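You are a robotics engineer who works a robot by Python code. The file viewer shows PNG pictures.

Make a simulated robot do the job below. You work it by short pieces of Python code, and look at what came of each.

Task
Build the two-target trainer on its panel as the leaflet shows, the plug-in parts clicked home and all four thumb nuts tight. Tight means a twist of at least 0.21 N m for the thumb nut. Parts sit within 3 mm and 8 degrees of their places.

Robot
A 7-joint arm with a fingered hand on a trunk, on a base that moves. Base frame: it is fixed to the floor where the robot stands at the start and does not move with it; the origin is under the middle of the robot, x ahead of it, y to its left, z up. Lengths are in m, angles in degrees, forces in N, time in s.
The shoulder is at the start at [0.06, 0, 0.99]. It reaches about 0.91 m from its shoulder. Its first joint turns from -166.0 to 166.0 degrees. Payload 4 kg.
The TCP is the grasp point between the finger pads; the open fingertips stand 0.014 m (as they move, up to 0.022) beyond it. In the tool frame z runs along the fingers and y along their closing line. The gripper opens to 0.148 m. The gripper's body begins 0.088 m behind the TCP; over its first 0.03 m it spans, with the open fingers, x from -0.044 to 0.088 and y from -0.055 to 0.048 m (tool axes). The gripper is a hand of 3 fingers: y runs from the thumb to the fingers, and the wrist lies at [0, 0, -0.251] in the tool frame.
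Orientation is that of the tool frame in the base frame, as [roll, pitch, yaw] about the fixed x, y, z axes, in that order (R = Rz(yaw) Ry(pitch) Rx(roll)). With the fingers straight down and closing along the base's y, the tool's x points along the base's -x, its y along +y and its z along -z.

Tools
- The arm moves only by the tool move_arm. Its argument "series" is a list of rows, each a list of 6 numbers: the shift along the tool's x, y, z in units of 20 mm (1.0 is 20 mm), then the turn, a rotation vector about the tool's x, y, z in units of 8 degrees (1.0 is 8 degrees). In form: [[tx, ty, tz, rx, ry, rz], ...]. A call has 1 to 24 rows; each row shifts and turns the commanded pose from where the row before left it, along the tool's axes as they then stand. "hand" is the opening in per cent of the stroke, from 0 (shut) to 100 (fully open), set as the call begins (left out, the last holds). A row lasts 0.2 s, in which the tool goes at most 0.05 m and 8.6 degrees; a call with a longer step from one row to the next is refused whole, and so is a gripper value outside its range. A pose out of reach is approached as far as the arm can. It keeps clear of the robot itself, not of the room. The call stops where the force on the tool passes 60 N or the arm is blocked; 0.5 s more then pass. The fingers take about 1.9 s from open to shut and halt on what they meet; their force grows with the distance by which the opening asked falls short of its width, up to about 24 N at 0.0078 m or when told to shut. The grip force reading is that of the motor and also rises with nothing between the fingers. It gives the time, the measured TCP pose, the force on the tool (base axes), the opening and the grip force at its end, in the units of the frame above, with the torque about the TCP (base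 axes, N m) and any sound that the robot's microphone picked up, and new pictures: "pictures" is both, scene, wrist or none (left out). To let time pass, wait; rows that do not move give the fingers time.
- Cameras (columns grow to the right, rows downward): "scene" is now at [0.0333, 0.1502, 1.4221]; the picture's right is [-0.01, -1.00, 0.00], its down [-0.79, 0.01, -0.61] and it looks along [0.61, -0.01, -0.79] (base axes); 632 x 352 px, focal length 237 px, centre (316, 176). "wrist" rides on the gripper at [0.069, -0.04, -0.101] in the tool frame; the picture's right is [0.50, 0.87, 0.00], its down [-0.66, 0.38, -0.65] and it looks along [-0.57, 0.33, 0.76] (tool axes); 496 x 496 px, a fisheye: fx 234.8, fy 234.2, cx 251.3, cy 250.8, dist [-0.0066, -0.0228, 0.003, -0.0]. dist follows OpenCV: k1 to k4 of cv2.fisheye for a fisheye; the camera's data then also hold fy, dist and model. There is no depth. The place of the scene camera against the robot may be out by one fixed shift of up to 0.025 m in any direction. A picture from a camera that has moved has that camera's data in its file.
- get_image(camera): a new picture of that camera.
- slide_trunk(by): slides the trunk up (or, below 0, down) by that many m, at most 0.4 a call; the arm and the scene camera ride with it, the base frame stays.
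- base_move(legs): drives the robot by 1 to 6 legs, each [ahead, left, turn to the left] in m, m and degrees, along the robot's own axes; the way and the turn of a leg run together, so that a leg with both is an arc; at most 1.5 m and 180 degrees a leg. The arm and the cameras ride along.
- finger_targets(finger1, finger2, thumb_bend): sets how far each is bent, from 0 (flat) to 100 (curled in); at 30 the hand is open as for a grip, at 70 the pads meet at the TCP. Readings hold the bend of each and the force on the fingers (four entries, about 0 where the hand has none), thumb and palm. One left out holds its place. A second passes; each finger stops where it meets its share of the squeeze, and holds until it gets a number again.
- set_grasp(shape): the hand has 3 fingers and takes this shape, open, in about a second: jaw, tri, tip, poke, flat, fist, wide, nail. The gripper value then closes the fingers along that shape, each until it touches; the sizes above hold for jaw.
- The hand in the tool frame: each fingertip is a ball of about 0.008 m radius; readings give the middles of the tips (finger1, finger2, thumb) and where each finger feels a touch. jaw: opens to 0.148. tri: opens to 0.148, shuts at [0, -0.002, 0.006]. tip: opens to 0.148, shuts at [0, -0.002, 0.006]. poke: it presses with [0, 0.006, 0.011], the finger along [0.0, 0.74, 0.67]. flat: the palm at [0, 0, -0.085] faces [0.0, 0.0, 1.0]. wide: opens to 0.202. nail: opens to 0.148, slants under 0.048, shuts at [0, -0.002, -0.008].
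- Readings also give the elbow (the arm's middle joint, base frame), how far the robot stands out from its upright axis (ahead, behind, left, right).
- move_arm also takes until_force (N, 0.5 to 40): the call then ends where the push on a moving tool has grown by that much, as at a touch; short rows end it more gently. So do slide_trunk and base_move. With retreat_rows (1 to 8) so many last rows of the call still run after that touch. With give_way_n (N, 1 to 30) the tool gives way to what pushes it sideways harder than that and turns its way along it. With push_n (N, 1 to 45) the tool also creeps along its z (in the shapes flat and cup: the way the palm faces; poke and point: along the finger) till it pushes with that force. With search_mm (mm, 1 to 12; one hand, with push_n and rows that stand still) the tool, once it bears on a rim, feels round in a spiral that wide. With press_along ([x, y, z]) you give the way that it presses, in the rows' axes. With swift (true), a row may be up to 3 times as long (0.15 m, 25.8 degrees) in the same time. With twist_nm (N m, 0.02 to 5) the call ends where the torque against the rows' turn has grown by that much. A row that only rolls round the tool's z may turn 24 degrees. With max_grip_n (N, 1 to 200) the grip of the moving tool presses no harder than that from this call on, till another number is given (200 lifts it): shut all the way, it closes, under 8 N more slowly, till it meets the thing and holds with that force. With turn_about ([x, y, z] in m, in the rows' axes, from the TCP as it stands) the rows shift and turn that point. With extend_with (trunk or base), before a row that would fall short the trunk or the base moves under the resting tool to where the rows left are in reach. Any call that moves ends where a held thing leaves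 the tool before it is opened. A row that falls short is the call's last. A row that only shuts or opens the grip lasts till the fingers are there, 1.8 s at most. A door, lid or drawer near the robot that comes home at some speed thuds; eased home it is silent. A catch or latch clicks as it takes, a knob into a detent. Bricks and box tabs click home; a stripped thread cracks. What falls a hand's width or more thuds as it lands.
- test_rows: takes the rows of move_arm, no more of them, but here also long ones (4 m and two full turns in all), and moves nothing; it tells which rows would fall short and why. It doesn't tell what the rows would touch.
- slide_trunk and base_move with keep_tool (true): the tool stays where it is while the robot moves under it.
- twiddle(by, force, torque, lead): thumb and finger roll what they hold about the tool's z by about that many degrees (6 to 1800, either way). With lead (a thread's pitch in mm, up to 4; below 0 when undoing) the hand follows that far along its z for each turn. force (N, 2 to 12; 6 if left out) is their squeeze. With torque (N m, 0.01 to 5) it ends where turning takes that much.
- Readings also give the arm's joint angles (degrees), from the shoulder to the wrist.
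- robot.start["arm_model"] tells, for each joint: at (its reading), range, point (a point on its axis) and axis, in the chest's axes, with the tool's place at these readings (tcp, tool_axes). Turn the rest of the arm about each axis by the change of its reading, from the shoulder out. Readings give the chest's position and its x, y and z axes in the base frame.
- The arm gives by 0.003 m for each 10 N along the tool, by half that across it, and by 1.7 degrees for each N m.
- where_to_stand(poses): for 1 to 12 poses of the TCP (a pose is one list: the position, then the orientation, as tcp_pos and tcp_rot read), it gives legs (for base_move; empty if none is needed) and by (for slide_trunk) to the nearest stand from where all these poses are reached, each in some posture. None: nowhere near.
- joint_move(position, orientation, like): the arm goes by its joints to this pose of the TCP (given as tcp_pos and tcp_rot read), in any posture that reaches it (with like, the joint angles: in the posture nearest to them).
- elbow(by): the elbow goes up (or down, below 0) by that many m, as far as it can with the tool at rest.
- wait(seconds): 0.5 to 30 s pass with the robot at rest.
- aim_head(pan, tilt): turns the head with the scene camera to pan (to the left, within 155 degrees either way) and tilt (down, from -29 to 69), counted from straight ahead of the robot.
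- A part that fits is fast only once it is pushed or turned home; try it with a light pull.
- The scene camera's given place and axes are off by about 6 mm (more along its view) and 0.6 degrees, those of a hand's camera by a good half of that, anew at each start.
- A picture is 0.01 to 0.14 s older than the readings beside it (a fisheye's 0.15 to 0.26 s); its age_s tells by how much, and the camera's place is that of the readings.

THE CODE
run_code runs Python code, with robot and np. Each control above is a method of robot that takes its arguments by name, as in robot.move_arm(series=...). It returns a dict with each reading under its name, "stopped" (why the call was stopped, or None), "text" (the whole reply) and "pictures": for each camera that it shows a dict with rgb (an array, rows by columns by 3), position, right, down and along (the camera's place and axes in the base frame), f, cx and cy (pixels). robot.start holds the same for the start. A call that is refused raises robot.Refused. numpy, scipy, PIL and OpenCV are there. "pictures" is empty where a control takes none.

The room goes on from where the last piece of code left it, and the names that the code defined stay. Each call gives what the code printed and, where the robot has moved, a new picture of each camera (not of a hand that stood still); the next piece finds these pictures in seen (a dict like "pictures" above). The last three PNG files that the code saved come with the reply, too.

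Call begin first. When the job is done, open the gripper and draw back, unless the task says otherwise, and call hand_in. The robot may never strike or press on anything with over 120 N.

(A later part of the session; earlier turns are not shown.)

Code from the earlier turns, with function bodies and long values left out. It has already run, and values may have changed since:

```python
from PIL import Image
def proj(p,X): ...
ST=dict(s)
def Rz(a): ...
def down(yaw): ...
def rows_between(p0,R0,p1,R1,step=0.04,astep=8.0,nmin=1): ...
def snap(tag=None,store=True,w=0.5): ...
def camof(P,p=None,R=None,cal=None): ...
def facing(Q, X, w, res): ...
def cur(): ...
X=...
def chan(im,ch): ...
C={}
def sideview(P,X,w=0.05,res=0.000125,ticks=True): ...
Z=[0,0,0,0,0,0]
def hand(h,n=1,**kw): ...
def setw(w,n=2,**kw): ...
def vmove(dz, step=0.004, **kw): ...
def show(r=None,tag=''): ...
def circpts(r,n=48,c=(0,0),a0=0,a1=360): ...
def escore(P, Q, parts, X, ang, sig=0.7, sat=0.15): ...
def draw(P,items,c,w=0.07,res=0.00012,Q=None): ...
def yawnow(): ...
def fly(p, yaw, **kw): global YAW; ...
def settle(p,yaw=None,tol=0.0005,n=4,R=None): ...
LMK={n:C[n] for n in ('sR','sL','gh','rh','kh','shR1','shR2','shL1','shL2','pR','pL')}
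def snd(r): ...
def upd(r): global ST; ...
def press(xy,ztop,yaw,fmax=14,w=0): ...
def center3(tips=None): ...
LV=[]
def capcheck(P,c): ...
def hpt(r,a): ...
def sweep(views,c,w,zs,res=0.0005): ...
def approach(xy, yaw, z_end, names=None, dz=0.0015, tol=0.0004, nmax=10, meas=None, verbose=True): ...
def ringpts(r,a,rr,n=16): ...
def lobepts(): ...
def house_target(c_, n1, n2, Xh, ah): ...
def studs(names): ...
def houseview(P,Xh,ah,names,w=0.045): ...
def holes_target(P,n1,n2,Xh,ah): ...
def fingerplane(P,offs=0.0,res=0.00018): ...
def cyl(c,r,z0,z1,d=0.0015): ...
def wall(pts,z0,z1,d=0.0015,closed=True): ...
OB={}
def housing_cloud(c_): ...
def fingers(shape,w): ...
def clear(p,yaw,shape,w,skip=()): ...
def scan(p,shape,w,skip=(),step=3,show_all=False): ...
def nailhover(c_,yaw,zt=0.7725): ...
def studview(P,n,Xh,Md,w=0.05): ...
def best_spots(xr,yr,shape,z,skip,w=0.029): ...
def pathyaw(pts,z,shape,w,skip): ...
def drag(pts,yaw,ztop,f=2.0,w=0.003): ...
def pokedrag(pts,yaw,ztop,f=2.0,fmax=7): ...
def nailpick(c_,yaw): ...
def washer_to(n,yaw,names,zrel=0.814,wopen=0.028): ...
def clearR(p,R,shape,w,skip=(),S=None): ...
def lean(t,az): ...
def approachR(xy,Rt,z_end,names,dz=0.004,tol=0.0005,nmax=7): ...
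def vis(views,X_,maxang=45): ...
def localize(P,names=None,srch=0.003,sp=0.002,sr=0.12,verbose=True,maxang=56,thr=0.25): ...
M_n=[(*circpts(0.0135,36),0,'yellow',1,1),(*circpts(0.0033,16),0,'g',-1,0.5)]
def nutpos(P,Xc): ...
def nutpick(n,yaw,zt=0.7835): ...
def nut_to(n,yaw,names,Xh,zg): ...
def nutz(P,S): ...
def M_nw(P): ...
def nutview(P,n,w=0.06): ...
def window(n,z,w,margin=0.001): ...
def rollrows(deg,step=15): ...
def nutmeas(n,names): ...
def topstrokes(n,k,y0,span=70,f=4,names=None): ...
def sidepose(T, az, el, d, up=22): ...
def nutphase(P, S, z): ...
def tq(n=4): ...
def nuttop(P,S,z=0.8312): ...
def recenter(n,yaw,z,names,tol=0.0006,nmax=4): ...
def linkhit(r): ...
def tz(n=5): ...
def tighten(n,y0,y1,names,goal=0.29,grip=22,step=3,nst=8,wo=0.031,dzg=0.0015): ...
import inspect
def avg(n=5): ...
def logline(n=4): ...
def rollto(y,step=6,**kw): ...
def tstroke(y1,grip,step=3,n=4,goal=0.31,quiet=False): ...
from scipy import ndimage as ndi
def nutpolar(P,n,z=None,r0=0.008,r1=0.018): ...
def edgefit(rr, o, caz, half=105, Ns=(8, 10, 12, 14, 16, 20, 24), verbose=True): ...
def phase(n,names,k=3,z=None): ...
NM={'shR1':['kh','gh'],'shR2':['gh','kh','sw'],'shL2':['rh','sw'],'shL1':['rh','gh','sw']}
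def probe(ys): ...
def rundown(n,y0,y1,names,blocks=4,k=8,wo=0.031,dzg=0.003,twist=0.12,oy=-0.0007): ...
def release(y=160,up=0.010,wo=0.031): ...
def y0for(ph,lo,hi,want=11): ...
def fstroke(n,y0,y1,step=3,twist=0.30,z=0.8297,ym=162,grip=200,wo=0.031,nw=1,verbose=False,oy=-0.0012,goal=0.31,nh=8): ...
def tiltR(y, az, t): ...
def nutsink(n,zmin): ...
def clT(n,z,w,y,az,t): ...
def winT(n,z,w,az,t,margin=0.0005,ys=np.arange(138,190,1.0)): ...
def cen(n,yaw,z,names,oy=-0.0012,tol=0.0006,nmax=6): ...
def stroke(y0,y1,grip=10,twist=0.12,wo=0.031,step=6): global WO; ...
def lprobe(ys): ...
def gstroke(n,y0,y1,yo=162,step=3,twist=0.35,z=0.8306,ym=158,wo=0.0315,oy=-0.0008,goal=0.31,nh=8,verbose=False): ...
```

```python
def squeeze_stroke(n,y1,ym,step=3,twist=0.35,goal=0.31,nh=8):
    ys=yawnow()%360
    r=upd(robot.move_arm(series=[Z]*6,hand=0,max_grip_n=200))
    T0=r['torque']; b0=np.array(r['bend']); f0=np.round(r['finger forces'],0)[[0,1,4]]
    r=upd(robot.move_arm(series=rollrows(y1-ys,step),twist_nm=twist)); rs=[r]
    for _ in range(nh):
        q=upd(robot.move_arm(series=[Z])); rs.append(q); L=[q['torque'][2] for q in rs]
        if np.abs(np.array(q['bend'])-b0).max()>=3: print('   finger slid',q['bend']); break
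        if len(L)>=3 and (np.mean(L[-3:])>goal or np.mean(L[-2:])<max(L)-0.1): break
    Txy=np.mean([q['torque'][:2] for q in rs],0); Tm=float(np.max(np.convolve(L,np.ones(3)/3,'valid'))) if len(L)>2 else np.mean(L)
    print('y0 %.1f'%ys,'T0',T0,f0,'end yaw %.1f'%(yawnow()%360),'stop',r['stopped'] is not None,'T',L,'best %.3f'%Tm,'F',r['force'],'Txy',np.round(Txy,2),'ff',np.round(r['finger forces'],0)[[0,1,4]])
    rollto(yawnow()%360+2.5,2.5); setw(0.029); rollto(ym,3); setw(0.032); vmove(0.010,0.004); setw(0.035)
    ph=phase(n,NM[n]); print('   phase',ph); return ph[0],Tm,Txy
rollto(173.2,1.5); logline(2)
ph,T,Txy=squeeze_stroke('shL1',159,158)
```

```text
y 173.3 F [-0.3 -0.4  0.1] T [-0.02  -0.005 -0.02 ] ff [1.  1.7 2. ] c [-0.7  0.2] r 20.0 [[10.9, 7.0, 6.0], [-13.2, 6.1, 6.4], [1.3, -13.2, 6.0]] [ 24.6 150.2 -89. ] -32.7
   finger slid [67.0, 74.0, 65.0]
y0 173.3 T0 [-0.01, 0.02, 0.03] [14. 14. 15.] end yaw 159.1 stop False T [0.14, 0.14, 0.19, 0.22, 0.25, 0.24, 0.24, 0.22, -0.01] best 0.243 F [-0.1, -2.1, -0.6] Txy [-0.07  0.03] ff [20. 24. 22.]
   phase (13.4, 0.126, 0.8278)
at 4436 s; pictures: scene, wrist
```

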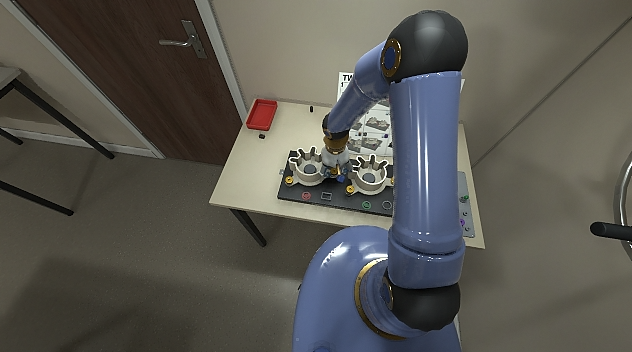

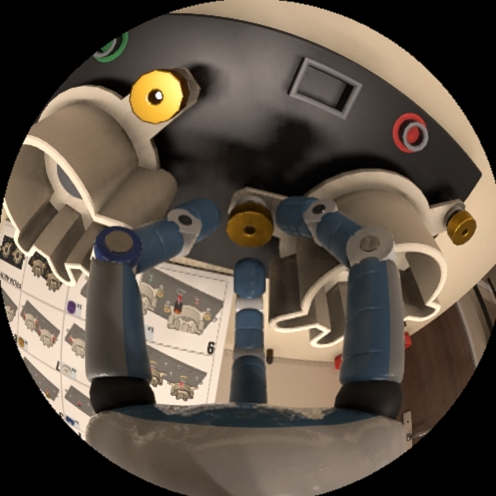

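```python
def prep(n,y0,z=0.8303,ym=158,oy=-0.0008):
    setw(0.0315); cen(n,ym,z+0.004,NM[n],nmax=3,oy=oy); cen(n,ym,z,NM[n],oy=oy)
    hand(0,1,max_grip_n=1.5); r=rollto(y0,2,twist_nm=0.1); F,T,tp,ff,r=avg(2)
    print('  slid back y %.1f'%(yawnow()%360),np.round(F,1),np.round(T,2),np.round(ff[[0,1,4]],1),linkhit(r))
    if linkhit(r): rollto(yawnow()%360-1,1)
for k in range(4):
    y0=y0for(ph,163,172); prep('shL1',y0); ph,T,Txy=squeeze_stroke('shL1',max(152,y0-16),158,nh=6)
    if T>0.29: break
```

```text
slid back y 172.2 [0.  0.1 0.2] [ 0.01  0.02 -0.01] [1.  1.  1.4] []
y0 172.2 T0 [0.02, 0.01, 0.02] [21. 20. 22.] end yaw 156.7 stop False T [0.3, 0.28, 0.29, 0.26, 0.27, 0.3, 0.25] best 0.290 F [1.6, -1.1, 0.0] Txy [-0.04  0.04] ff [23. 22. 25.]
   phase (29.8, 0.091, 0.8278)
  slid back y 163.3 [-0.1 -0.2  0.2] [ 0.    0.   -0.03] [0.6 0.9 1.3] []
y0 163.3 T0 [-0.04, -0.01, 0.02] [14. 14. 15.] end yaw 152.2 stop False T [0.21, 0.17, 0.25, 0.26, 0.26, 0.27, 0.29] best 0.273 F [1.0, -2.7, 0.3] Txy [-0.03  0.05] ff [22. 20. 24.]
   phase (24.2, 0.135, 0.8276)
  slid back y 163.0 [1.2 0.2 1. ] [-0.02  0.02 -0.01] [1.5 1.5 0.9] []
y0 163.0 T0 [0.02, 0.04, -0.06] [15. 14. 14.] end yaw 152.8 stop False T [0.18, 0.21, 0.26, 0.26, 0.26, 0.33, 0.29] best 0.293 F [1.2, -0.8, -1.0] Txy [-0.01  0.07] ff [22. 21. 21.]
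   phase (22.7, 0.158, 0.8278)
at 4501 s; pictures: scene, wrist
```

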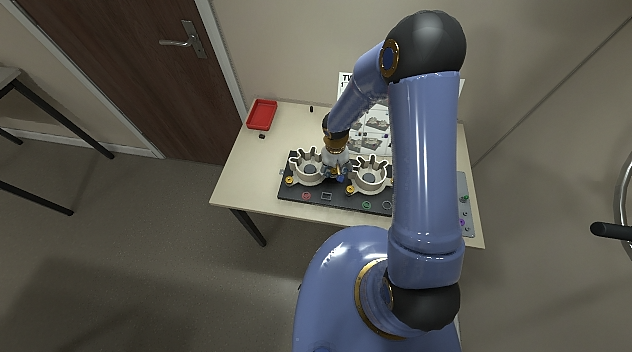

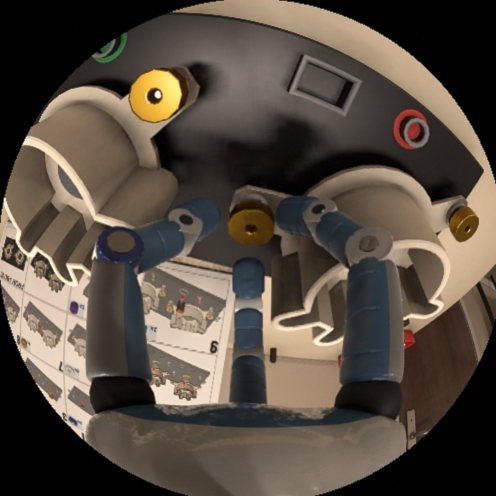

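```python
vmove(0.90-cur()[0][2],0.01); TILT=[0,0]
p0,R0=cur(); upd(robot.move_arm(series=rows_between(p0,R0,p0,down(160)))); YAW=160
S=C['shL2']['X']; fly([S[0],S[1],0.90],166); fly([S[0],S[1],0.86],166,step=0.01); cen('shL2',166,0.85,NM['shL2']); cen('shL2',166,0.8405,NM['shL2'])
ph=phase('shL2',NM['shL2']); print(ph); ph=ph[0]
y0=y0for(ph,166,175); ph,T,Txy=fstroke('shL2',y0,max(157,y0-12),twist=0.33,ym=166,goal=0.29,nh=6)
```

```text
(10.4, 0.126, 0.8278)
y0 171.5 T0 0.02 end yaw 160.2 stop False T [0.21, 0.2, 0.26, 0.27, 0.23, 0.26, 0.24] best 0.253 F [3.5, -3.1, 0.7] Txy [-0.02 -0.02] ff [22. 22. 24.]
   phase (11.0, 0.107, 0.8278)
at 4534 s; pictures: scene, wrist
```

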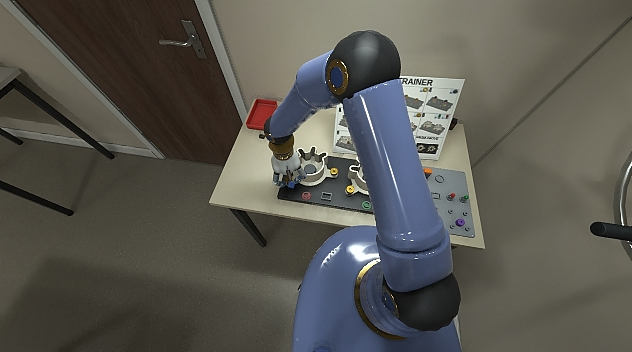

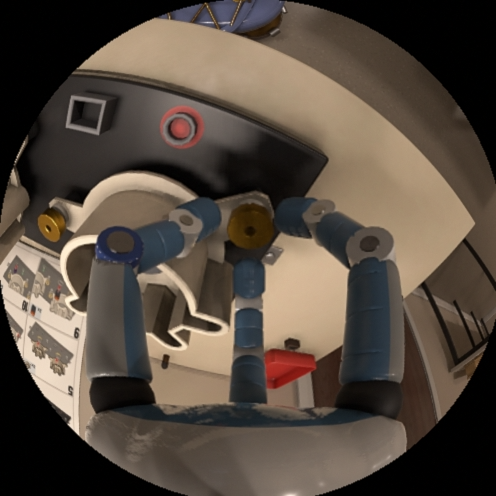

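```python
ph,T,Txy=fstroke('shL2',173,158,twist=0.33,ym=166,goal=0.30,nh=6)
vmove(0.90-cur()[0][2],0.01); YAW=yawnow()%360
S=C['shR1']['X']; fly([S[0],S[1],0.90],160); fly([S[0],S[1],0.86],160,step=0.01); cen('shR1',160,0.85,NM['shR1']); cen('shR1',160,0.8405,NM['shR1'])
ph=phase('shR1',NM['shR1']); print(ph); ph=ph[0]
ph,T,Txy=fstroke('shR1',160,148.5,twist=0.33,ym=160,goal=0.29,nh=7)
```

```text
y0 173 T0 0.03 end yaw 159.0 stop False T [0.27, 0.27, 0.31, 0.3, 0.32] best 0.310 F [1.6, -2.3, -0.3] Txy [0.02 0.03] ff [25. 21. 25.]
   phase (3.2, 0.084, 0.828)
fly error [ 0.0039  0.0019 -0.0014] 0.5213186937914145 .5, -22.8, 32.2, -66.4]
elbow: [0.3175, -0.0963, 1.4057]
joints allow a turn about the tool's z of: [310.0, -140.0]
trunk travel left (down, up): [-0.571, 0.019]
robot x, y, heading: [0.0856, 0.0192, -0.2]
stands out: [0.502, 0.325, 0.329, 0.274]
chest position: [0.0837, 0.0159, 1.1362]
chest axes: [[1.0, -0.0013, -0.0001], [0.0013, 1.0, -0.0002], [0.0001, 0.0002, 1.0]]
head pan, tilt: [0.0, 60.0]
(25.0, 0.106, 0.8278)
y0 160 T0 -0.02 end yaw 148.9 stop False T [0.15, 0.23, 0.26, 0.28, 0.29, 0.28, 0.26, 0.29] best 0.283 F [2.7, -1.0, -0.2] Txy [0.01 0.  ] ff [25. 21. 23.]
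   phase (22.3, 0.102, 0.8274)
at 4586 s; pictures: scene, wrist
```

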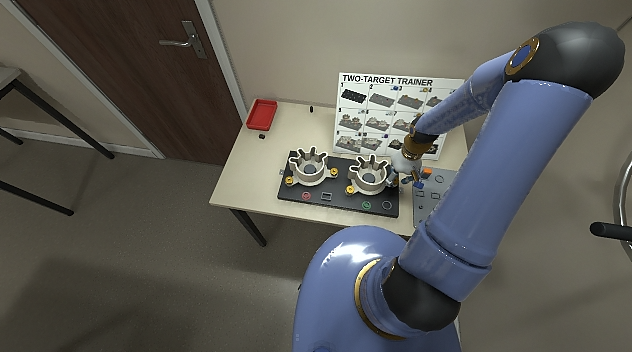

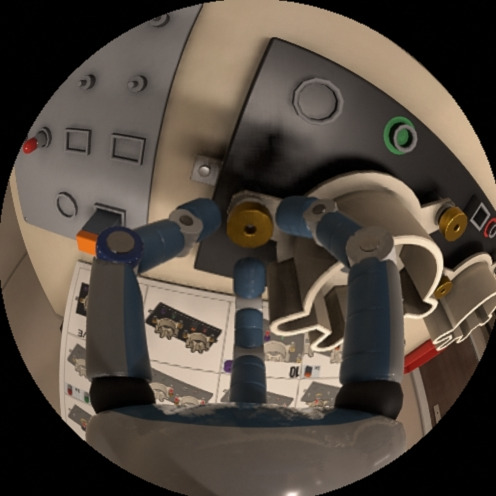

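```python
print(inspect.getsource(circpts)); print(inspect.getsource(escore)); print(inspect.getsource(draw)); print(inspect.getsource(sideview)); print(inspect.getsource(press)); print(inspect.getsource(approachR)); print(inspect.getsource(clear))
print(M_n[0][0].shape,[ (len(m), m[2:] ) for m in M_n]); print(X['green'],X['red'],X['knob'],X['sw'] if 'sw' in X else X.keys())
vmove(0.90-cur()[0][2],0.01); YAW=yawnow()%360
LV=[]
fly([0.45,-0.32,0.90],150); fly([0.455,-0.322,0.85],150); LV.append(snap(store=False))
```

```text
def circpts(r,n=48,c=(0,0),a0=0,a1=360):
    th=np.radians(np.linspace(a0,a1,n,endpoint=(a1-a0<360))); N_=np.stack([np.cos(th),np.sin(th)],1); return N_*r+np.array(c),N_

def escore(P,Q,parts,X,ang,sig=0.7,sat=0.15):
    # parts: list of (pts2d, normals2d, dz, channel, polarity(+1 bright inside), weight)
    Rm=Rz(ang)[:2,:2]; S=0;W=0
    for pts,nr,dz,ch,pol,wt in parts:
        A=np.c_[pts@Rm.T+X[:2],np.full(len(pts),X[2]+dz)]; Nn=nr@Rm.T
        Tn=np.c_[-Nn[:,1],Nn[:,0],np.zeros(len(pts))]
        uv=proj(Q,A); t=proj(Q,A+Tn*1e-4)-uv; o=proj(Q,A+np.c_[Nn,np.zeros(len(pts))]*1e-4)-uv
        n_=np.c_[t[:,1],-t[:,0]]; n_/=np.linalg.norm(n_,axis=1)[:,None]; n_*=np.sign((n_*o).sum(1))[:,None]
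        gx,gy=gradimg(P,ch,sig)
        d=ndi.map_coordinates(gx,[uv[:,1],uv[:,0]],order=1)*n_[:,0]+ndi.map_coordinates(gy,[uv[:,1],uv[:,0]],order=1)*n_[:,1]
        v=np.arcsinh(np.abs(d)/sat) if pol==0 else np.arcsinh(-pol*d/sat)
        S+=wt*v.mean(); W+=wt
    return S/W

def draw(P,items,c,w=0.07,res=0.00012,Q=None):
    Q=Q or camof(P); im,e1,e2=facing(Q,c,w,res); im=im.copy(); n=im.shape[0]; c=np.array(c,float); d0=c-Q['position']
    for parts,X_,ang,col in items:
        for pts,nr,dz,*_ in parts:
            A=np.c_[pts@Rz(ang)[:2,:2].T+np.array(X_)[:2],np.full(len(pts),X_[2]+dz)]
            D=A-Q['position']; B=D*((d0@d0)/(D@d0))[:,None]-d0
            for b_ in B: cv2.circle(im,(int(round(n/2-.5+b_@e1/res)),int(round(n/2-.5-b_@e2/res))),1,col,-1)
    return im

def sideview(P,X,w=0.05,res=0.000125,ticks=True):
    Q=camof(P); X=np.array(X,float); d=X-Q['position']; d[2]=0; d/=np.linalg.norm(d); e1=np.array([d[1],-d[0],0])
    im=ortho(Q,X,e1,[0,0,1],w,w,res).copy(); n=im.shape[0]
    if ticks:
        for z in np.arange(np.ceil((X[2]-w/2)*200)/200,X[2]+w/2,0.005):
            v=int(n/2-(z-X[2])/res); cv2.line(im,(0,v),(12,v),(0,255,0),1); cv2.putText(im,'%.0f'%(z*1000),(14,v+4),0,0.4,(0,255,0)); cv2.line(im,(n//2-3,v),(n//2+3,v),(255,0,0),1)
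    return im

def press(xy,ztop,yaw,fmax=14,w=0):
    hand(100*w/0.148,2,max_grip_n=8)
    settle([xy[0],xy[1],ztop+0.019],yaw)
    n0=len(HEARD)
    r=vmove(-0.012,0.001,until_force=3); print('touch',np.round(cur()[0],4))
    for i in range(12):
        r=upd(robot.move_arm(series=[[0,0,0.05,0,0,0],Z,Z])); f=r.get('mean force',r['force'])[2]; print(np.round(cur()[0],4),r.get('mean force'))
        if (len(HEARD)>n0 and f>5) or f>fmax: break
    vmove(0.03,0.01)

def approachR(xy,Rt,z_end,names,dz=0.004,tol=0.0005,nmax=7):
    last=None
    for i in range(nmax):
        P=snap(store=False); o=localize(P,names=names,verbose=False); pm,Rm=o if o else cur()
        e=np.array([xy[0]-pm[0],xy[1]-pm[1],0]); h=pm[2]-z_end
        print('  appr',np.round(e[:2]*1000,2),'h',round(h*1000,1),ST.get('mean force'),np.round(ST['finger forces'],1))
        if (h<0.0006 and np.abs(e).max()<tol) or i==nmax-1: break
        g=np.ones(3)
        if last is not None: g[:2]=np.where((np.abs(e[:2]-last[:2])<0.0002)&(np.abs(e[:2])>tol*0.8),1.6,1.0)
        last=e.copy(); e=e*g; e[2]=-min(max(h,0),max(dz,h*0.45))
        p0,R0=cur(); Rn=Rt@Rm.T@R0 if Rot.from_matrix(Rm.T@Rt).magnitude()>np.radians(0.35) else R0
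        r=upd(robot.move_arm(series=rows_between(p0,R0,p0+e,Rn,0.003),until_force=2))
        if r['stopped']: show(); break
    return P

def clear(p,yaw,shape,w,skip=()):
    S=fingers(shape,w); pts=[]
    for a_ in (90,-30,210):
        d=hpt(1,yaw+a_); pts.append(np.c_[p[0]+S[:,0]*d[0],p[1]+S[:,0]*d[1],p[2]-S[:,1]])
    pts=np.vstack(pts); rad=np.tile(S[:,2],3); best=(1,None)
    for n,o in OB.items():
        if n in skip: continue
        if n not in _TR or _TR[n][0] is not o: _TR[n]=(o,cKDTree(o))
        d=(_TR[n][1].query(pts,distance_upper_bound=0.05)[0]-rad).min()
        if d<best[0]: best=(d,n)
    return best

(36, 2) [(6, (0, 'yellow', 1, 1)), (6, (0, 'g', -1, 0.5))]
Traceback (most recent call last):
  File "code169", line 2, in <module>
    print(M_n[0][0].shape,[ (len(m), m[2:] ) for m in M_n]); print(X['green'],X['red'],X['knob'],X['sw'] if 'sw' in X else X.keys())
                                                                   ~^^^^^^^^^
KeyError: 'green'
at 4586 s; pictures: none, as the robot has not moved
```

```python
print({k:np.round(v,4) for k,v in X.items()})
vmove(0.90-cur()[0][2],0.01); YAW=yawnow()%360
LV=[]
fly([0.45,-0.32,0.90],150); fly([0.455,-0.322,0.85],150); LV.append(snap(store=False))
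G=np.array([0.468,-0.3445,0.785]); Rr=np.array([0.475,-0.3003,0.785])
Image.fromarray(np.hstack([sideview(LV[-1],G,0.06,0.0001),sideview(LV[-1],Rr,0.06,0.0001)])).save('a.png')
```

```text
{'wA': array([ 0.505 , -0.3164,  0.7728]), 'wB': array([ 0.4581, -0.2074,  0.7718]), 'wC': array([ 0.51  , -0.2238,  0.7715]), 'wD': array([ 0.5325, -0.2617,  0.7718]), 'n1': array([ 0.5491, -0.331 ,  0.7771]), 'n2': array([ 0.411 , -0.198 ,  0.7775]), 'n3': array([ 0.4306, -0.3022,  0.7785]), 'n4': array([ 0.3962, -0.2415,  0.7779]), 'knob': array([ 0.3801, -0.306 ,  0.7769]), 'b1': array([ 0.5318, -0.2383,  0.7765]), 'b2': array([ 0.4245, -0.1983,  0.7765])}
at 4590 s; pictures: scene, wrist, a.png
```

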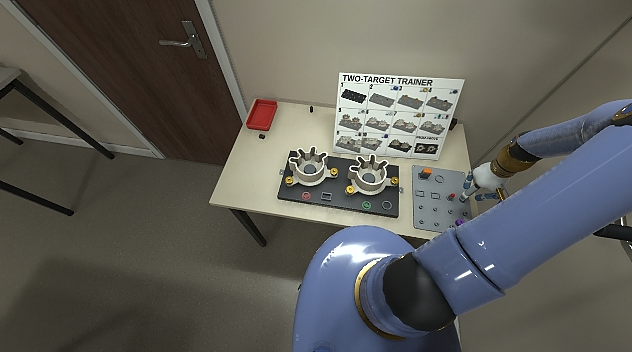

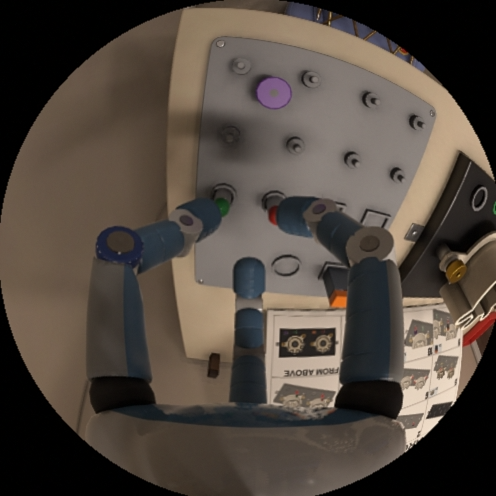

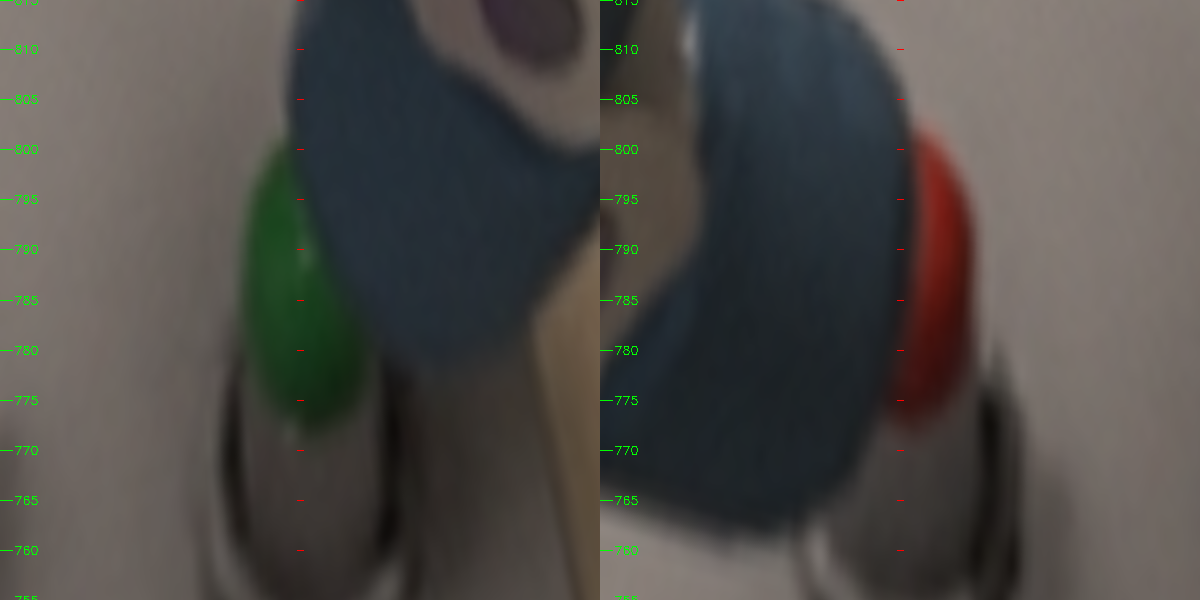

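```python
LV=[]
for p,y in [([0.515,-0.30,0.845],150),([0.47,-0.25,0.84],80),([0.44,-0.255,0.84],60),([0.52,-0.265,0.85],110)]:
    fly(p,y); LV.append(snap(store=False)); print(np.round(ST['elbow'],2))
Image.fromarray(np.vstack([np.hstack([sideview(P,c,0.06,0.00015) for P in LV]) for c in (G,Rr)])).save('a.png')
Image.fromarray(np.hstack([P['rgb'] for P in LV])).save('b.png')
```

```text
[ 0.32 -0.2   1.34]
[ 0.33 -0.14  1.37]
[ 0.33 -0.14  1.37]
[ 0.34 -0.16  1.35]
at 4598 s; pictures: scene, wrist, a.png, b.png
```

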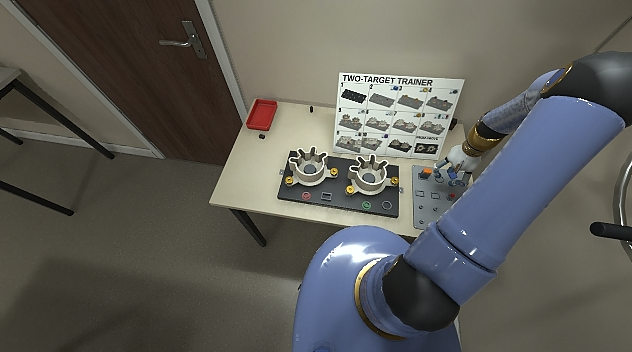

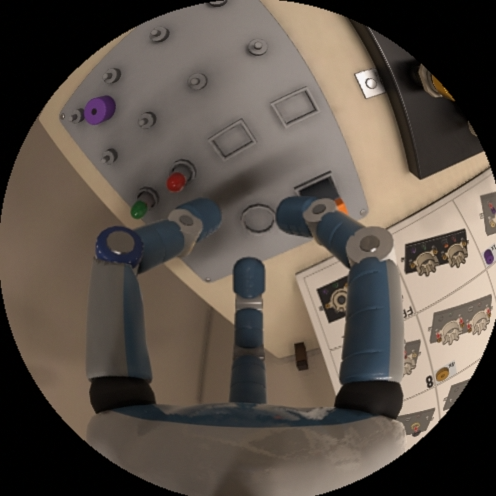

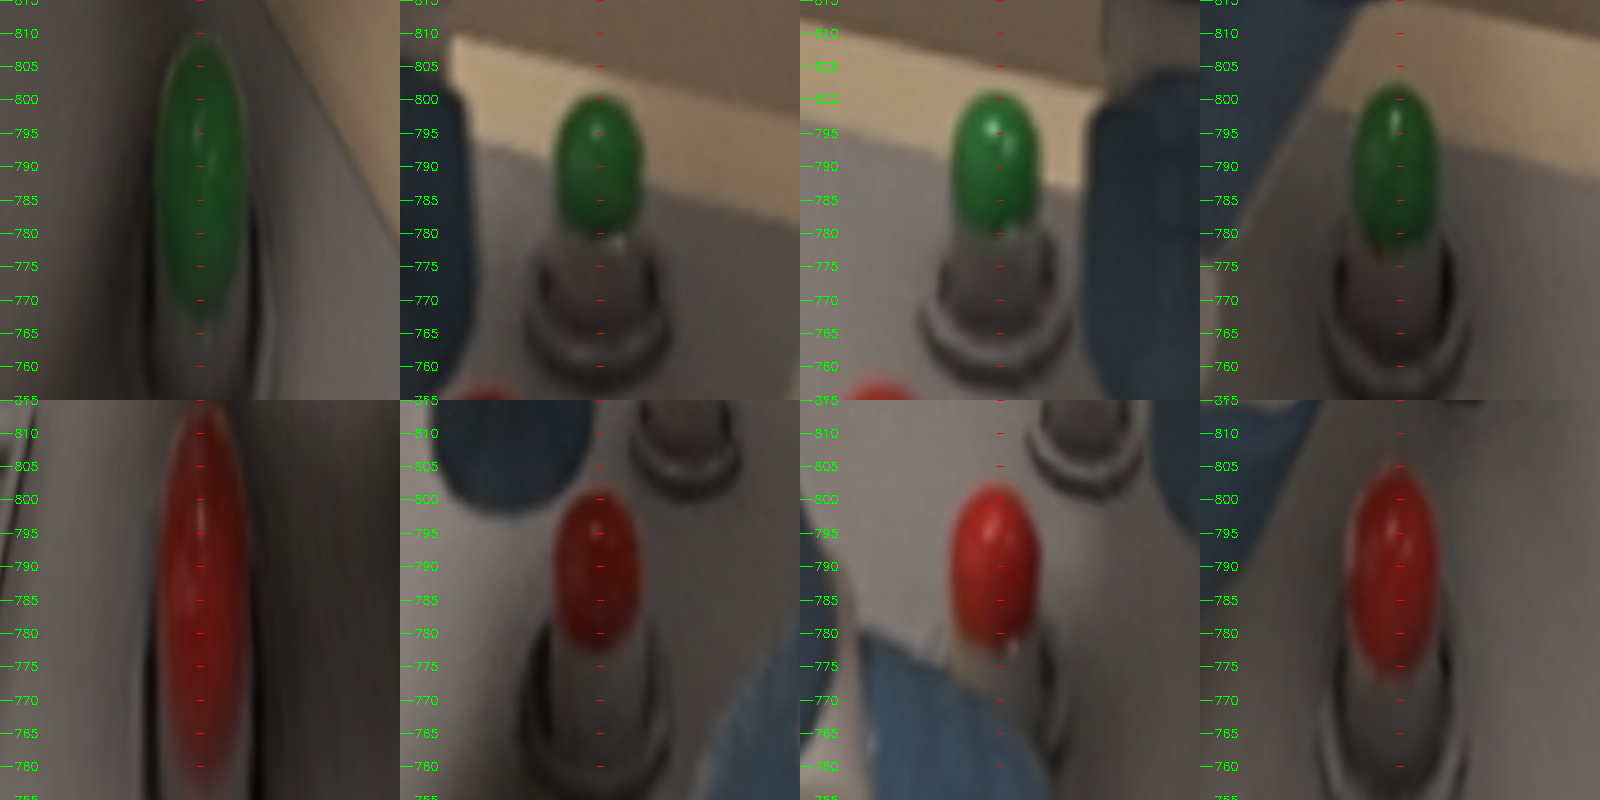

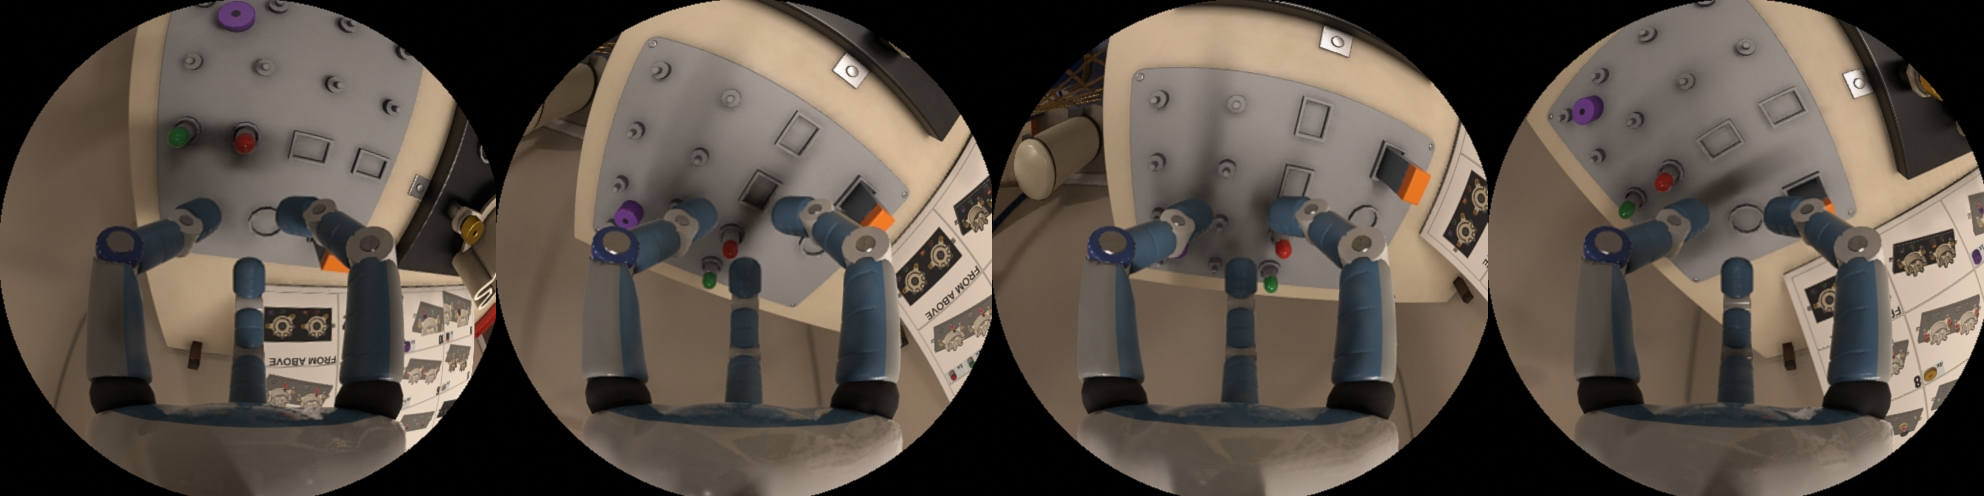

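```python
def cyl(c,r,z0,z1,step=0.0015):
    pts=[]
    for z in np.arange(z0,z1+1e-9,step): pts.append(np.c_[circpts(r,40,c)[0],np.full(40,z)])
    for rr_ in np.arange(0,r,step): pts.append(np.c_[circpts(rr_,24,c)[0],np.full(24,z1)])
    return np.vstack(pts)
for n in NM: OB['N'+n]=cyl(C[n]['X'][:2],0.0135,0.80,0.828)
print({k:(np.round(v['X'],4),[kk for kk in v if kk!='X']) for k,v in LMK.items()})
print('green',scan([0.4675,-0.3445,0.790],'tip',0.026,('green',),show_all=True))
print('red',scan([0.4745,-0.3003,0.790],'tip',0.026,('red','green'),show_all=True))
print('gh',scan([*LMK['gh']['X'][:2],0.807],'tip',0.026,show_all=True))
print('rh',scan([*LMK['rh']['X'][:2],0.807],'tip',0.026,show_all=True))
print('kh',scan([*LMK['kh']['X'][:2],0.802],'tip',0.034,show_all=True))
print('sw',scan([*LMK['sw']['X'][:2],0.825],'tip',0.036,show_all=True))
```

```text
{'sR': (array([ 0.5294, -0.0062,  0.7871]), ['c']), 'sL': (array([0.5641, 0.206 , 0.7871]), ['c']), 'gh': (array([0.4379, 0.0059, 0.7896]), ['parts', 'ang']), 'rh': (array([0.4727, 0.2179, 0.7898]), ['parts', 'ang']), 'kh': (array([ 0.4368, -0.0636,  0.7879]), ['parts', 'ang']), 'shR1': (array([ 0.5152, -0.0931,  0.8021]), ['c']), 'shR2': (array([0.4778, 0.0654, 0.8021]), ['c']), 'shL1': (array([0.5498, 0.119 , 0.8022]), ['c']), 'shL2': (array([0.5126, 0.2768, 0.8019]), ['c']), 'pR': (array([0.5822, 0.0056, 0.8021]), ['c']), 'pL': (array([0.6169, 0.2178, 0.8021]), ['c']), 'rp': (array([0.4725, 0.2179, 0.7822]), ['c', 'ch']), 'gp': (array([0.4379, 0.0059, 0.7822]), ['c', 'ch']), 'sw': (array([0.4649, 0.1461, 0.7973]), ['parts', 'ang'])}
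0:-6.1 3:-4.5 6:-2.8 9:-1.0 12:0.9 15:2.8 18:4.8 21:6.5 24:6.5 27:6.5 30:6.5 33:6.5 36:6.5 39:6.5 42:6.5 45:6.5 48:6.5 51:6.5 54:6.5 57:6.5 60:6.5 63:6.6 66:6.6 69:6.6 72:6.6 75:6.6 78:6.6 81:5.9 84:4.0 87:2.0 90:0.1 93:-1.8 96:-3.6 99:-5.2 102:-6.7 105:-7.8 108:-8.5 111:-8.4 114:-8.0 117:-7.3
green (78, np.float64(6.6), 'h6')
0:6.5 3:6.5 6:6.5 9:6.5 12:6.5 15:6.5 18:6.5 21:6.5 24:6.5 27:6.5 30:6.5 33:6.5 36:6.5 39:6.5 42:6.5 45:6.5 48:6.5 51:6.5 54:6.5 57:6.5 60:6.5 63:6.6 66:6.6 69:6.6 72:6.6 75:6.6 78:6.6 81:6.6 84:6.6 87:6.6 90:6.7 93:6.6 96:6.6 99:6.6 102:6.6 105:6.6 108:6.6 111:6.6 114:6.6 117:6.6
red (90, np.float64(6.7), 'h5')
0:-10.0 3:-9.3 6:-9.1 9:-9.4 12:-8.6 15:-8.7 18:-8.9 21:-8.7 24:-9.1 27:-9.1 30:-8.7 33:-8.7 36:-9.4 39:-9.3 42:-9.1 45:-10.1 48:-8.8 51:-6.9 54:-4.8 57:-2.5 60:-0.1 63:2.4 66:4.9 69:7.5 72:8.7 75:7.5 78:6.6 81:6.0 84:5.7 87:5.6 90:5.8 93:6.3 96:7.1 99:4.9 102:2.4 105:-0.1 108:-2.5 111:-4.8 114:-7.0 117:-8.9
gh (72, np.float64(8.7), 'NshR2')
0:-10.1 3:-9.2 6:-9.1 9:-9.4 12:-8.5 15:-8.9 18:-9.2 21:-8.9 24:-9.0 27:-9.2 30:-8.9 33:-8.5 36:-9.3 39:-9.1 42:-9.1 45:-10.2 48:-8.9 51:-7.1 54:-5.0 57:-2.7 60:-0.3 63:2.2 66:4.7 69:7.2 72:8.1 75:7.0 78:6.1 81:5.5 84:5.2 87:5.1 90:5.4 93:5.9 96:6.7 99:4.8 102:2.3 105:-0.2 108:-2.5 111:-4.9 114:-7.1 117:-8.9
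rh (72, np.float64(8.1), 'NshL2')
0:13.5 3:12.7 6:12.2 9:12.0 12:12.1 15:12.5 18:13.3 21:14.2 24:14.0 27:11.6 30:9.3 33:7.1 36:5.0 39:3.1 42:1.4 45:-0.1 48:-1.4 51:-2.5 54:-3.4 57:-3.9 60:-4.2 63:-4.3 66:-4.0 69:-3.5 72:-2.7 75:-1.7 78:-0.4 81:1.1 84:2.8 87:4.7 90:6.7 93:8.8 96:11.1 99:13.5 102:16.0 105:18.5 108:19.2 111:17.5 114:15.9 117:14.6
kh (108, np.float64(19.2), 'NshR1')
0:26.6 3:25.8 6:25.3 9:24.9 12:24.8 15:24.9 18:25.2 21:23.0 24:20.7 27:18.4 30:16.3 33:14.2 36:12.3 39:10.6 42:9.1 45:7.8 48:6.7 51:5.8 54:5.1 57:4.6 60:4.4 63:4.5 66:4.7 69:5.2 72:6.0 75:6.9 78:8.1 81:9.5 84:11.1 87:12.8 90:14.7 93:16.8 96:19.0 99:21.3 102:23.6 105:26.1 108:28.6 111:30.0 114:28.7 117:27.6
sw (111, np.float64(30.0), 'NshL1')
at 4598 s; pictures: none, as the robot has not moved
```

```python
def lampmodel(col,caz):
    # origin at the base's top; caz = azimuth from the lamp to the camera
    return [(*circpts(0.007,24,a0=caz-70,a1=caz+70),-0.020,'g',0,1),(*circpts(0.0064,24,a0=caz-70,a1=caz+70),0.0,col,1,1)]
def domefit(P,col,X0,Q=None,zc=0.7925,r=0.0064):
    Q=Q or camof(P); X0=np.array([X0[0],X0[1],zc]); w=0.036; res=0.0001
    im,e1,e2=facing(Q,X0,w,res); s=ndi.gaussian_filter(chan(im,col),3); n=s.shape[0]
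    hi=np.percentile(s[n//2-30:n//2+30,n//2-30:n//2+30],60); lo=np.percentile(s,30)
    lab,k=ndi.label(s>(hi+lo)/2); m=ndi.binary_fill_holes(lab==np.bincount(lab[n//2-40:n//2+40,n//2-40:n//2+40].ravel(),minlength=2)[1:].argmax()+1)
    yy,xx=np.nonzero(m); Xp=X0+e1*(xx.mean()-n/2+.5)*res-e2*(yy.mean()-n/2+.5)*res
    return proj(Q,Xp),Xp,Q['position']
def tri(obs):
    A=np.zeros((3,3)); b=np.zeros(3)
    for _,Xp,c in obs:
        d=(Xp-c)/np.linalg.norm(Xp-c); M=np.eye(3)-np.outer(d,d); A+=M; b+=M@c
    return np.linalg.solve(A,b)
for col,c in (('green',G),('red',Rr)):
    ob=[domefit(P,col,c,zc=0.79) for P in LV]; print(col,tri(ob))
    X[col]=tri(ob)
setw(0.026); fly([0.50,-0.31,0.86],150); fly([X['green'][0],X['green'][1],0.86],170); settle([X['green'][0],X['green'][1],0.826],170)
P=snap(store=False); uv,Xp,c=domefit(P,'green',X['green'],zc=X['green'][2]); Xg=c+(Xp-c)*(X['green'][2]-c[2])/(Xp[2]-c[2]); print(Xg,cur()[0])
Image.fromarray(draw(P,[(lampmodel('green',200),[Xg[0],Xg[1],0.785],0,(255,0,0))],[Xg[0],Xg[1],0.79],0.08,0.0001)).save('a.png')
```

```text
green [ 0.4684 -0.3448  0.7899]
red [ 0.4758 -0.3011  0.7889]
[ 0.4673 -0.3457  0.7899] [ 0.4692 -0.3447  0.8264]
at 4604 s; pictures: scene, wrist, a.png
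```

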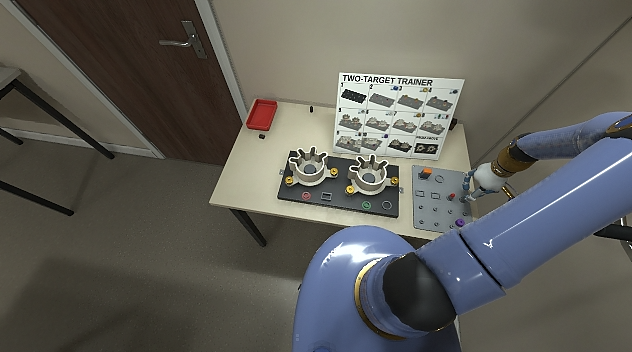

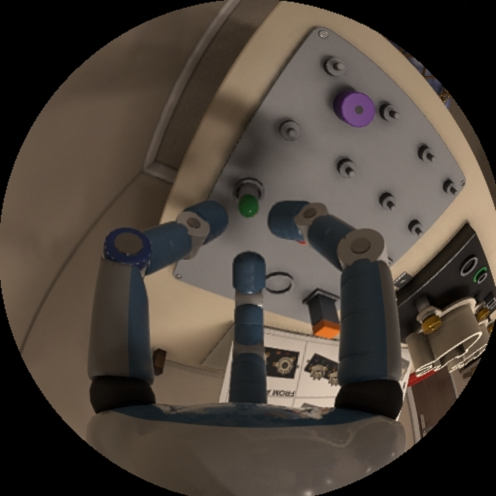

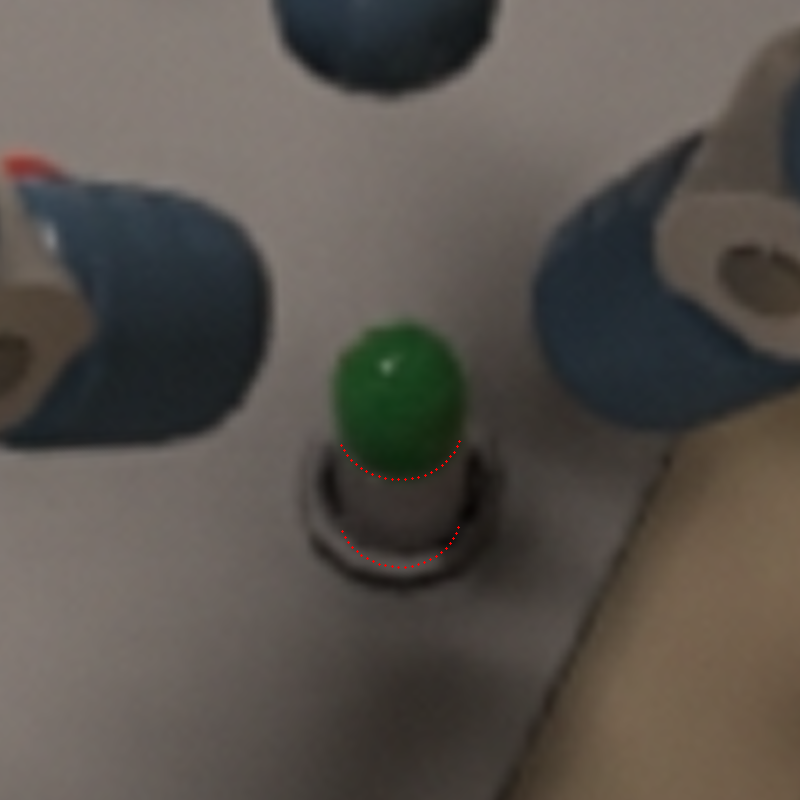

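```python
def lamppick(xy,yaw,zt=0.7895):
    settle([xy[0],xy[1],0.812],yaw)
    r=vmove(zt-cur()[0][2],0.002,until_force=2.5); show()
    if r['stopped'] and cur()[0][2]>zt+0.002: return None
    P0=snap(store=False)
    r=hand(0,3,max_grip_n=7); show(); zg=cur()[0][2]; print(center3())
    vmove(0.012,0.002); show(); vmove(0.03,0.006); P=snap(store=False); show(); print(center3())
    return P,zg
def lampview(P,col,zg,Xh=None):
    Q=camof(P,np.zeros(3),down(0)); c3=center3()[0]; Xh=np.array([c3[0],-c3[1],0.785-zg]) if Xh is None else Xh
    im=draw(P,[(lampmodel(col,30),Xh,0,(255,0,0))],[0,0,-0.008],0.06,0.000075,Q=Q); return (255*(im/255.)**0.7).astype(np.uint8)
P,zg=lamppick([0.4678,-0.3452],170)
Image.fromarray(lampview(P,'green',zg)).save('a.png')
```

```text
t 4608.1 p [ 0.4689 -0.3447  0.7906] rpy [-180.    -0.   169.9] F [0.1, 1.2, -0.1] T [-0.04, 0.0, 0.0] w 0.0257 gf 0.1 ff [0.0, 0.0, 0.0, 0.1, 0.0, 0.0] stop None {}
 t 4610.2 p [ 0.4684 -0.3451  0.7907] rpy [-180.    -0.   169.8] F [-0.2, -0.1, 0.8] T [-0.02, 0.03, 0.03] w 0.011 gf 7.2 ff [6.1, 6.0, 0.0, 0.1, 5.9, 0.1] stop None {'mean force': [0.1, 0.08, -0.09], 'touch': [[0.0062, 0.0036, 0.006], [-0.006, 0.0043, 0.0065], [0.0005, -0.007, 0.0066]]}
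(array([ 0.0004, -0.    ]), np.float64(0.012764186938315093))
 t 4611.7 p [ 0.4684 -0.3453  0.8021] rpy [-180.     0.   169.8] F [0.2, -0.1, -0.5] T [-0.03, -0.01, 0.01] w 0.011 gf 7.0 ff [6.1, 6.0, 0.0, 0.0, 5.8, 0.0] stop None {'touch': [[0.006, 0.0036, 0.0057], [-0.0063, 0.0043, 0.006], [-0.0003, -0.0068, 0.0053]]}
 t 4613.6 p [ 0.4676 -0.3459  0.8332] rpy [180.   -0.  169.8] F [-0.8, -0.2, -1.0] T [0.02, 0.04, -0.01] w 0.011 gf 7.1 ff [6.1, 6.1, 0.0, 0.0, 5.8, 0.1] stop None {'mean force': [-0.4, 0.33, -0.22], 'touch': [[0.0056, 0.0044, 0.0063], [-0.006, 0.0046, 0.0064], [0.0003, -0.0069, 0.0062]]}
(array([ 0.0004, -0.    ]), np.float64(0.012764186938315093))
at 4614 s; pictures: scene, wrist, a.png
```

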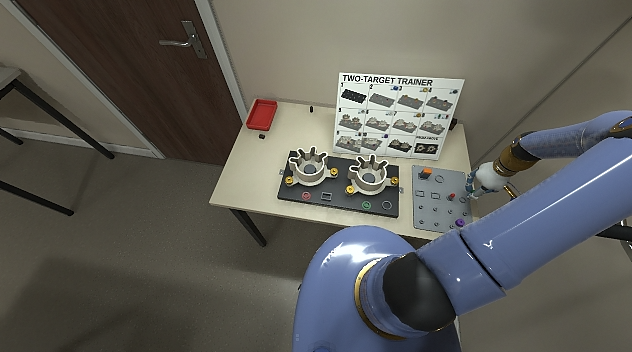

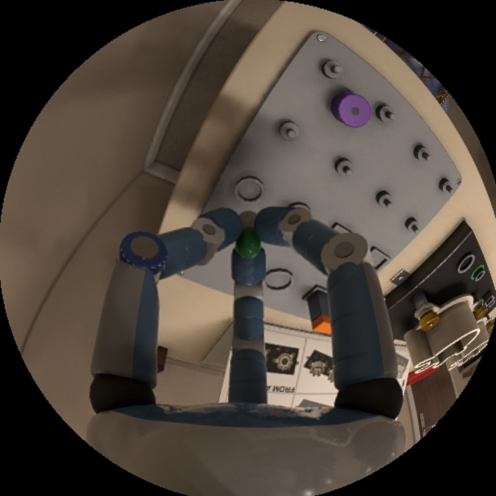

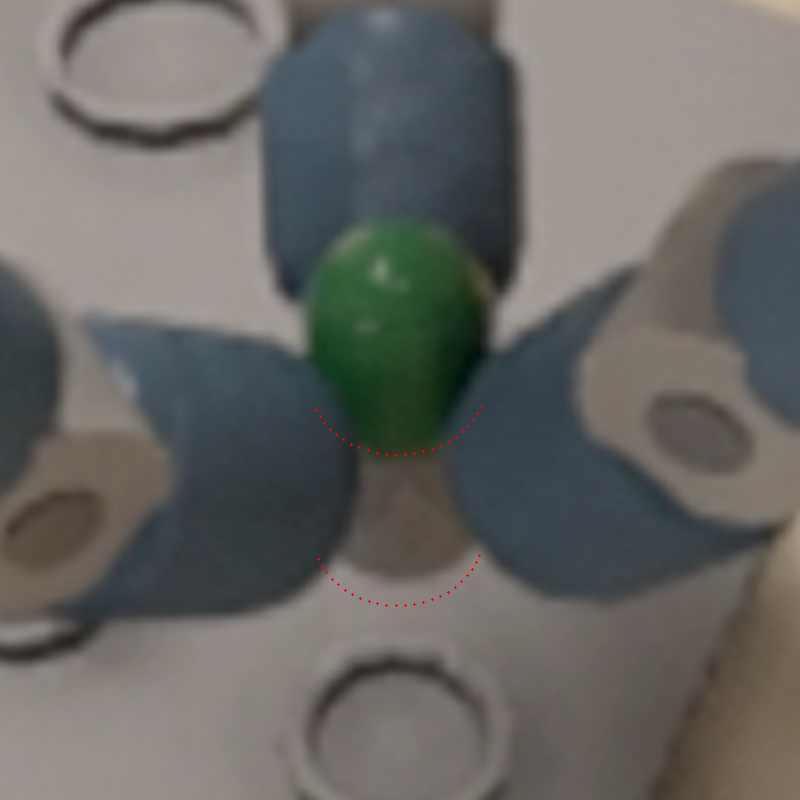

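```python
def lamp_to(n,col,yaw,names,zg):
    S=LMK[n]['X']; c3=center3()[0]; Xh=np.array([c3[0],-c3[1]])
    vmove(0.91-cur()[0][2],0.02)
    fly([S[0],S[1],0.91],yaw); fly([S[0],S[1],0.845],yaw,step=0.012)
    P=snap(store=False); localize(P,names=names)
    off=Rz(yaw)[:2,:2]@Xh; ztip=S[2]+(zg-0.765)
    P=approachR(S[:2]-off,down(yaw),ztip+0.003,names,tol=0.0004,nmax=9,dz=0.003)
    o=localize(P,names=names); print('pose',o[0],'target',S[:2]-off,'ztip',ztip)
    sockview(P,n); return ztip
def sockview(P,n,w=0.05):
    S=LMK[n]['X']; im=draw(P,[(LMK[n]['parts'],S,LMK[n]['ang'],(0,255,0))],S+[0,0,0.006],w,w/800); Image.fromarray((255*(im/255.)**0.6).astype(np.uint8)).save('a.png')
ztip=lamp_to('gh','green',192,['kh','gh','sw'],zg); print(ST['elbow'],ST['joint angles'])
```

```text
loc d(mm) [-0.29  0.44 -0.04] rot [ 0.  0. -0.] {'kh': [0.0, 0.0]}
  appr [1.57 2.94] h 27.0 [0.32, -0.3, -0.06] [5.4 6.  0.  0.  6.1 0. ]
  appr [-0.9  -0.28] h 13.5 [-0.2, 0.09, -0.07] [5.  5.8 0.  0.  6.5 0. ]
  appr [-0.32 -0.41] h 7.2 [-0.17, 0.01, -0.26] [4.9 5.7 0.  0.  6.5 0.1]
  appr [-0.2   0.62] h 5.1 [0.57, 0.07, 0.07] [5.2 5.9 0.  0.1 6.6 0. ]
  appr [0.54 0.44] h 2.0 [-0.1, -0.05, 0.26] [5.3 5.9 0.  0.  6.5 0. ]
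  appr [ 0.26 -0.5 ] h -0.6 [-0.24, -0.1, -0.23] [5.3 5.8 0.  0.  6.6 0. ]
  appr [ 0.21 -0.01] h 0.2 [-0.23, -0.02, -0.15] [5.  5.9 0.  0.  6.3 0. ]
loc d(mm) [-0.08  0.32 -0.02] rot [ 0.  0. -0.] {'kh': [0.0, 0.0]}
pose [0.438  0.006  0.8184] target [0.4383 0.006 ] ztip 0.8152549483358725
[0.3684, -0.0161, 1.3863] [9.2, 35.8, 8.4, 138.9, -44.9, 7.4, -59.4]
at 4628 s; pictures: scene, wrist, a.png
```

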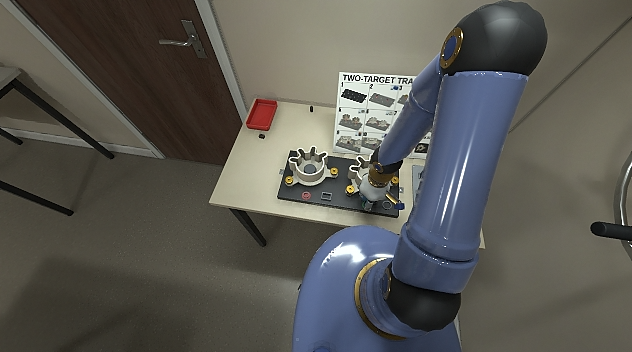

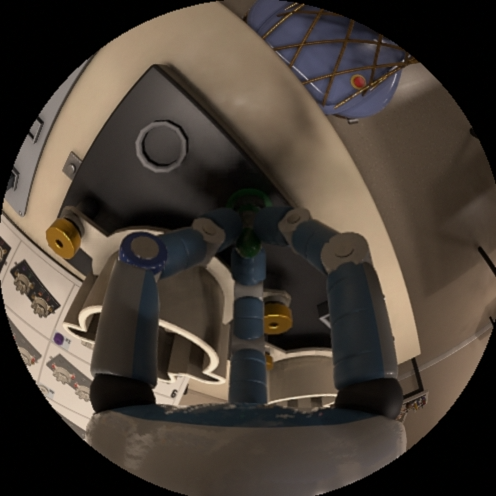

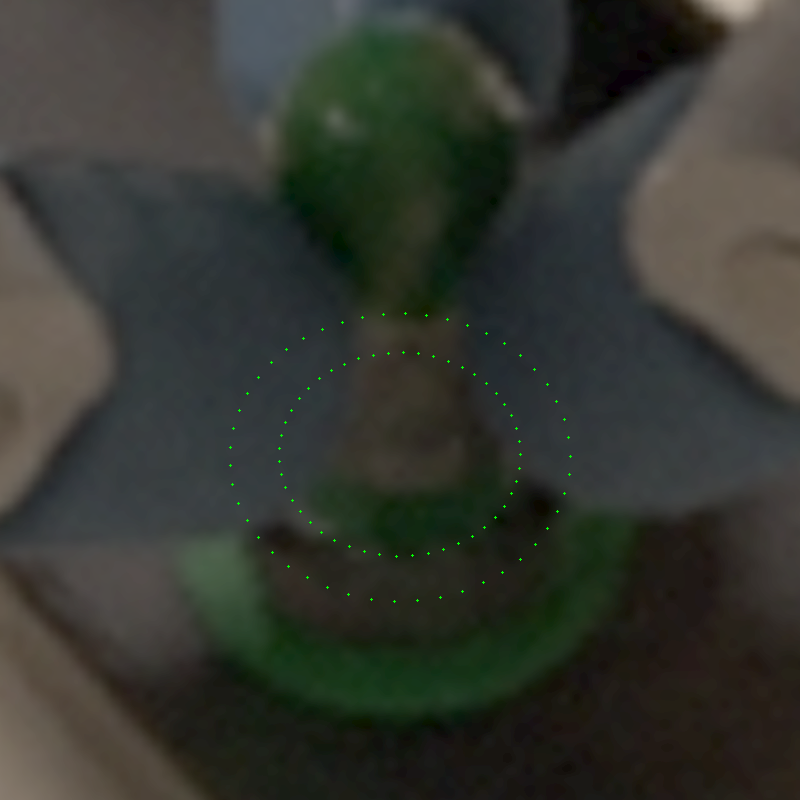

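```python
r=vmove(-0.005,0.0006,until_force=2.5); F,T,r2=logline(3); print(cur()[0],r['stopped'])
P=snap(store=False); o=localize(P,names=['kh']); print(o[0]); sockview(P,'gh')
```

```text
y 191.6 F [ 0.2 -0.2 -0. ] T [ 0.007  0.003 -0.013] ff [4.9 5.9 6.4] c [ 0.1 -0.3] r 12.9 [[6.2, 3.9, 5.8], [-6.1, 3.1, 6.1], [0.5, -7.2, 5.9]] [ 27.2 151.3 -91. ] -58.8
[0.4393 0.006  0.8124] None
loc d(mm) [-0.23  0.3  -0.04] rot [ 0.  0. -0.] {'kh': [0.0, -0.0]}
[0.4391 0.0063 0.8123]
at 4631 s; pictures: scene, wrist, a.png
```

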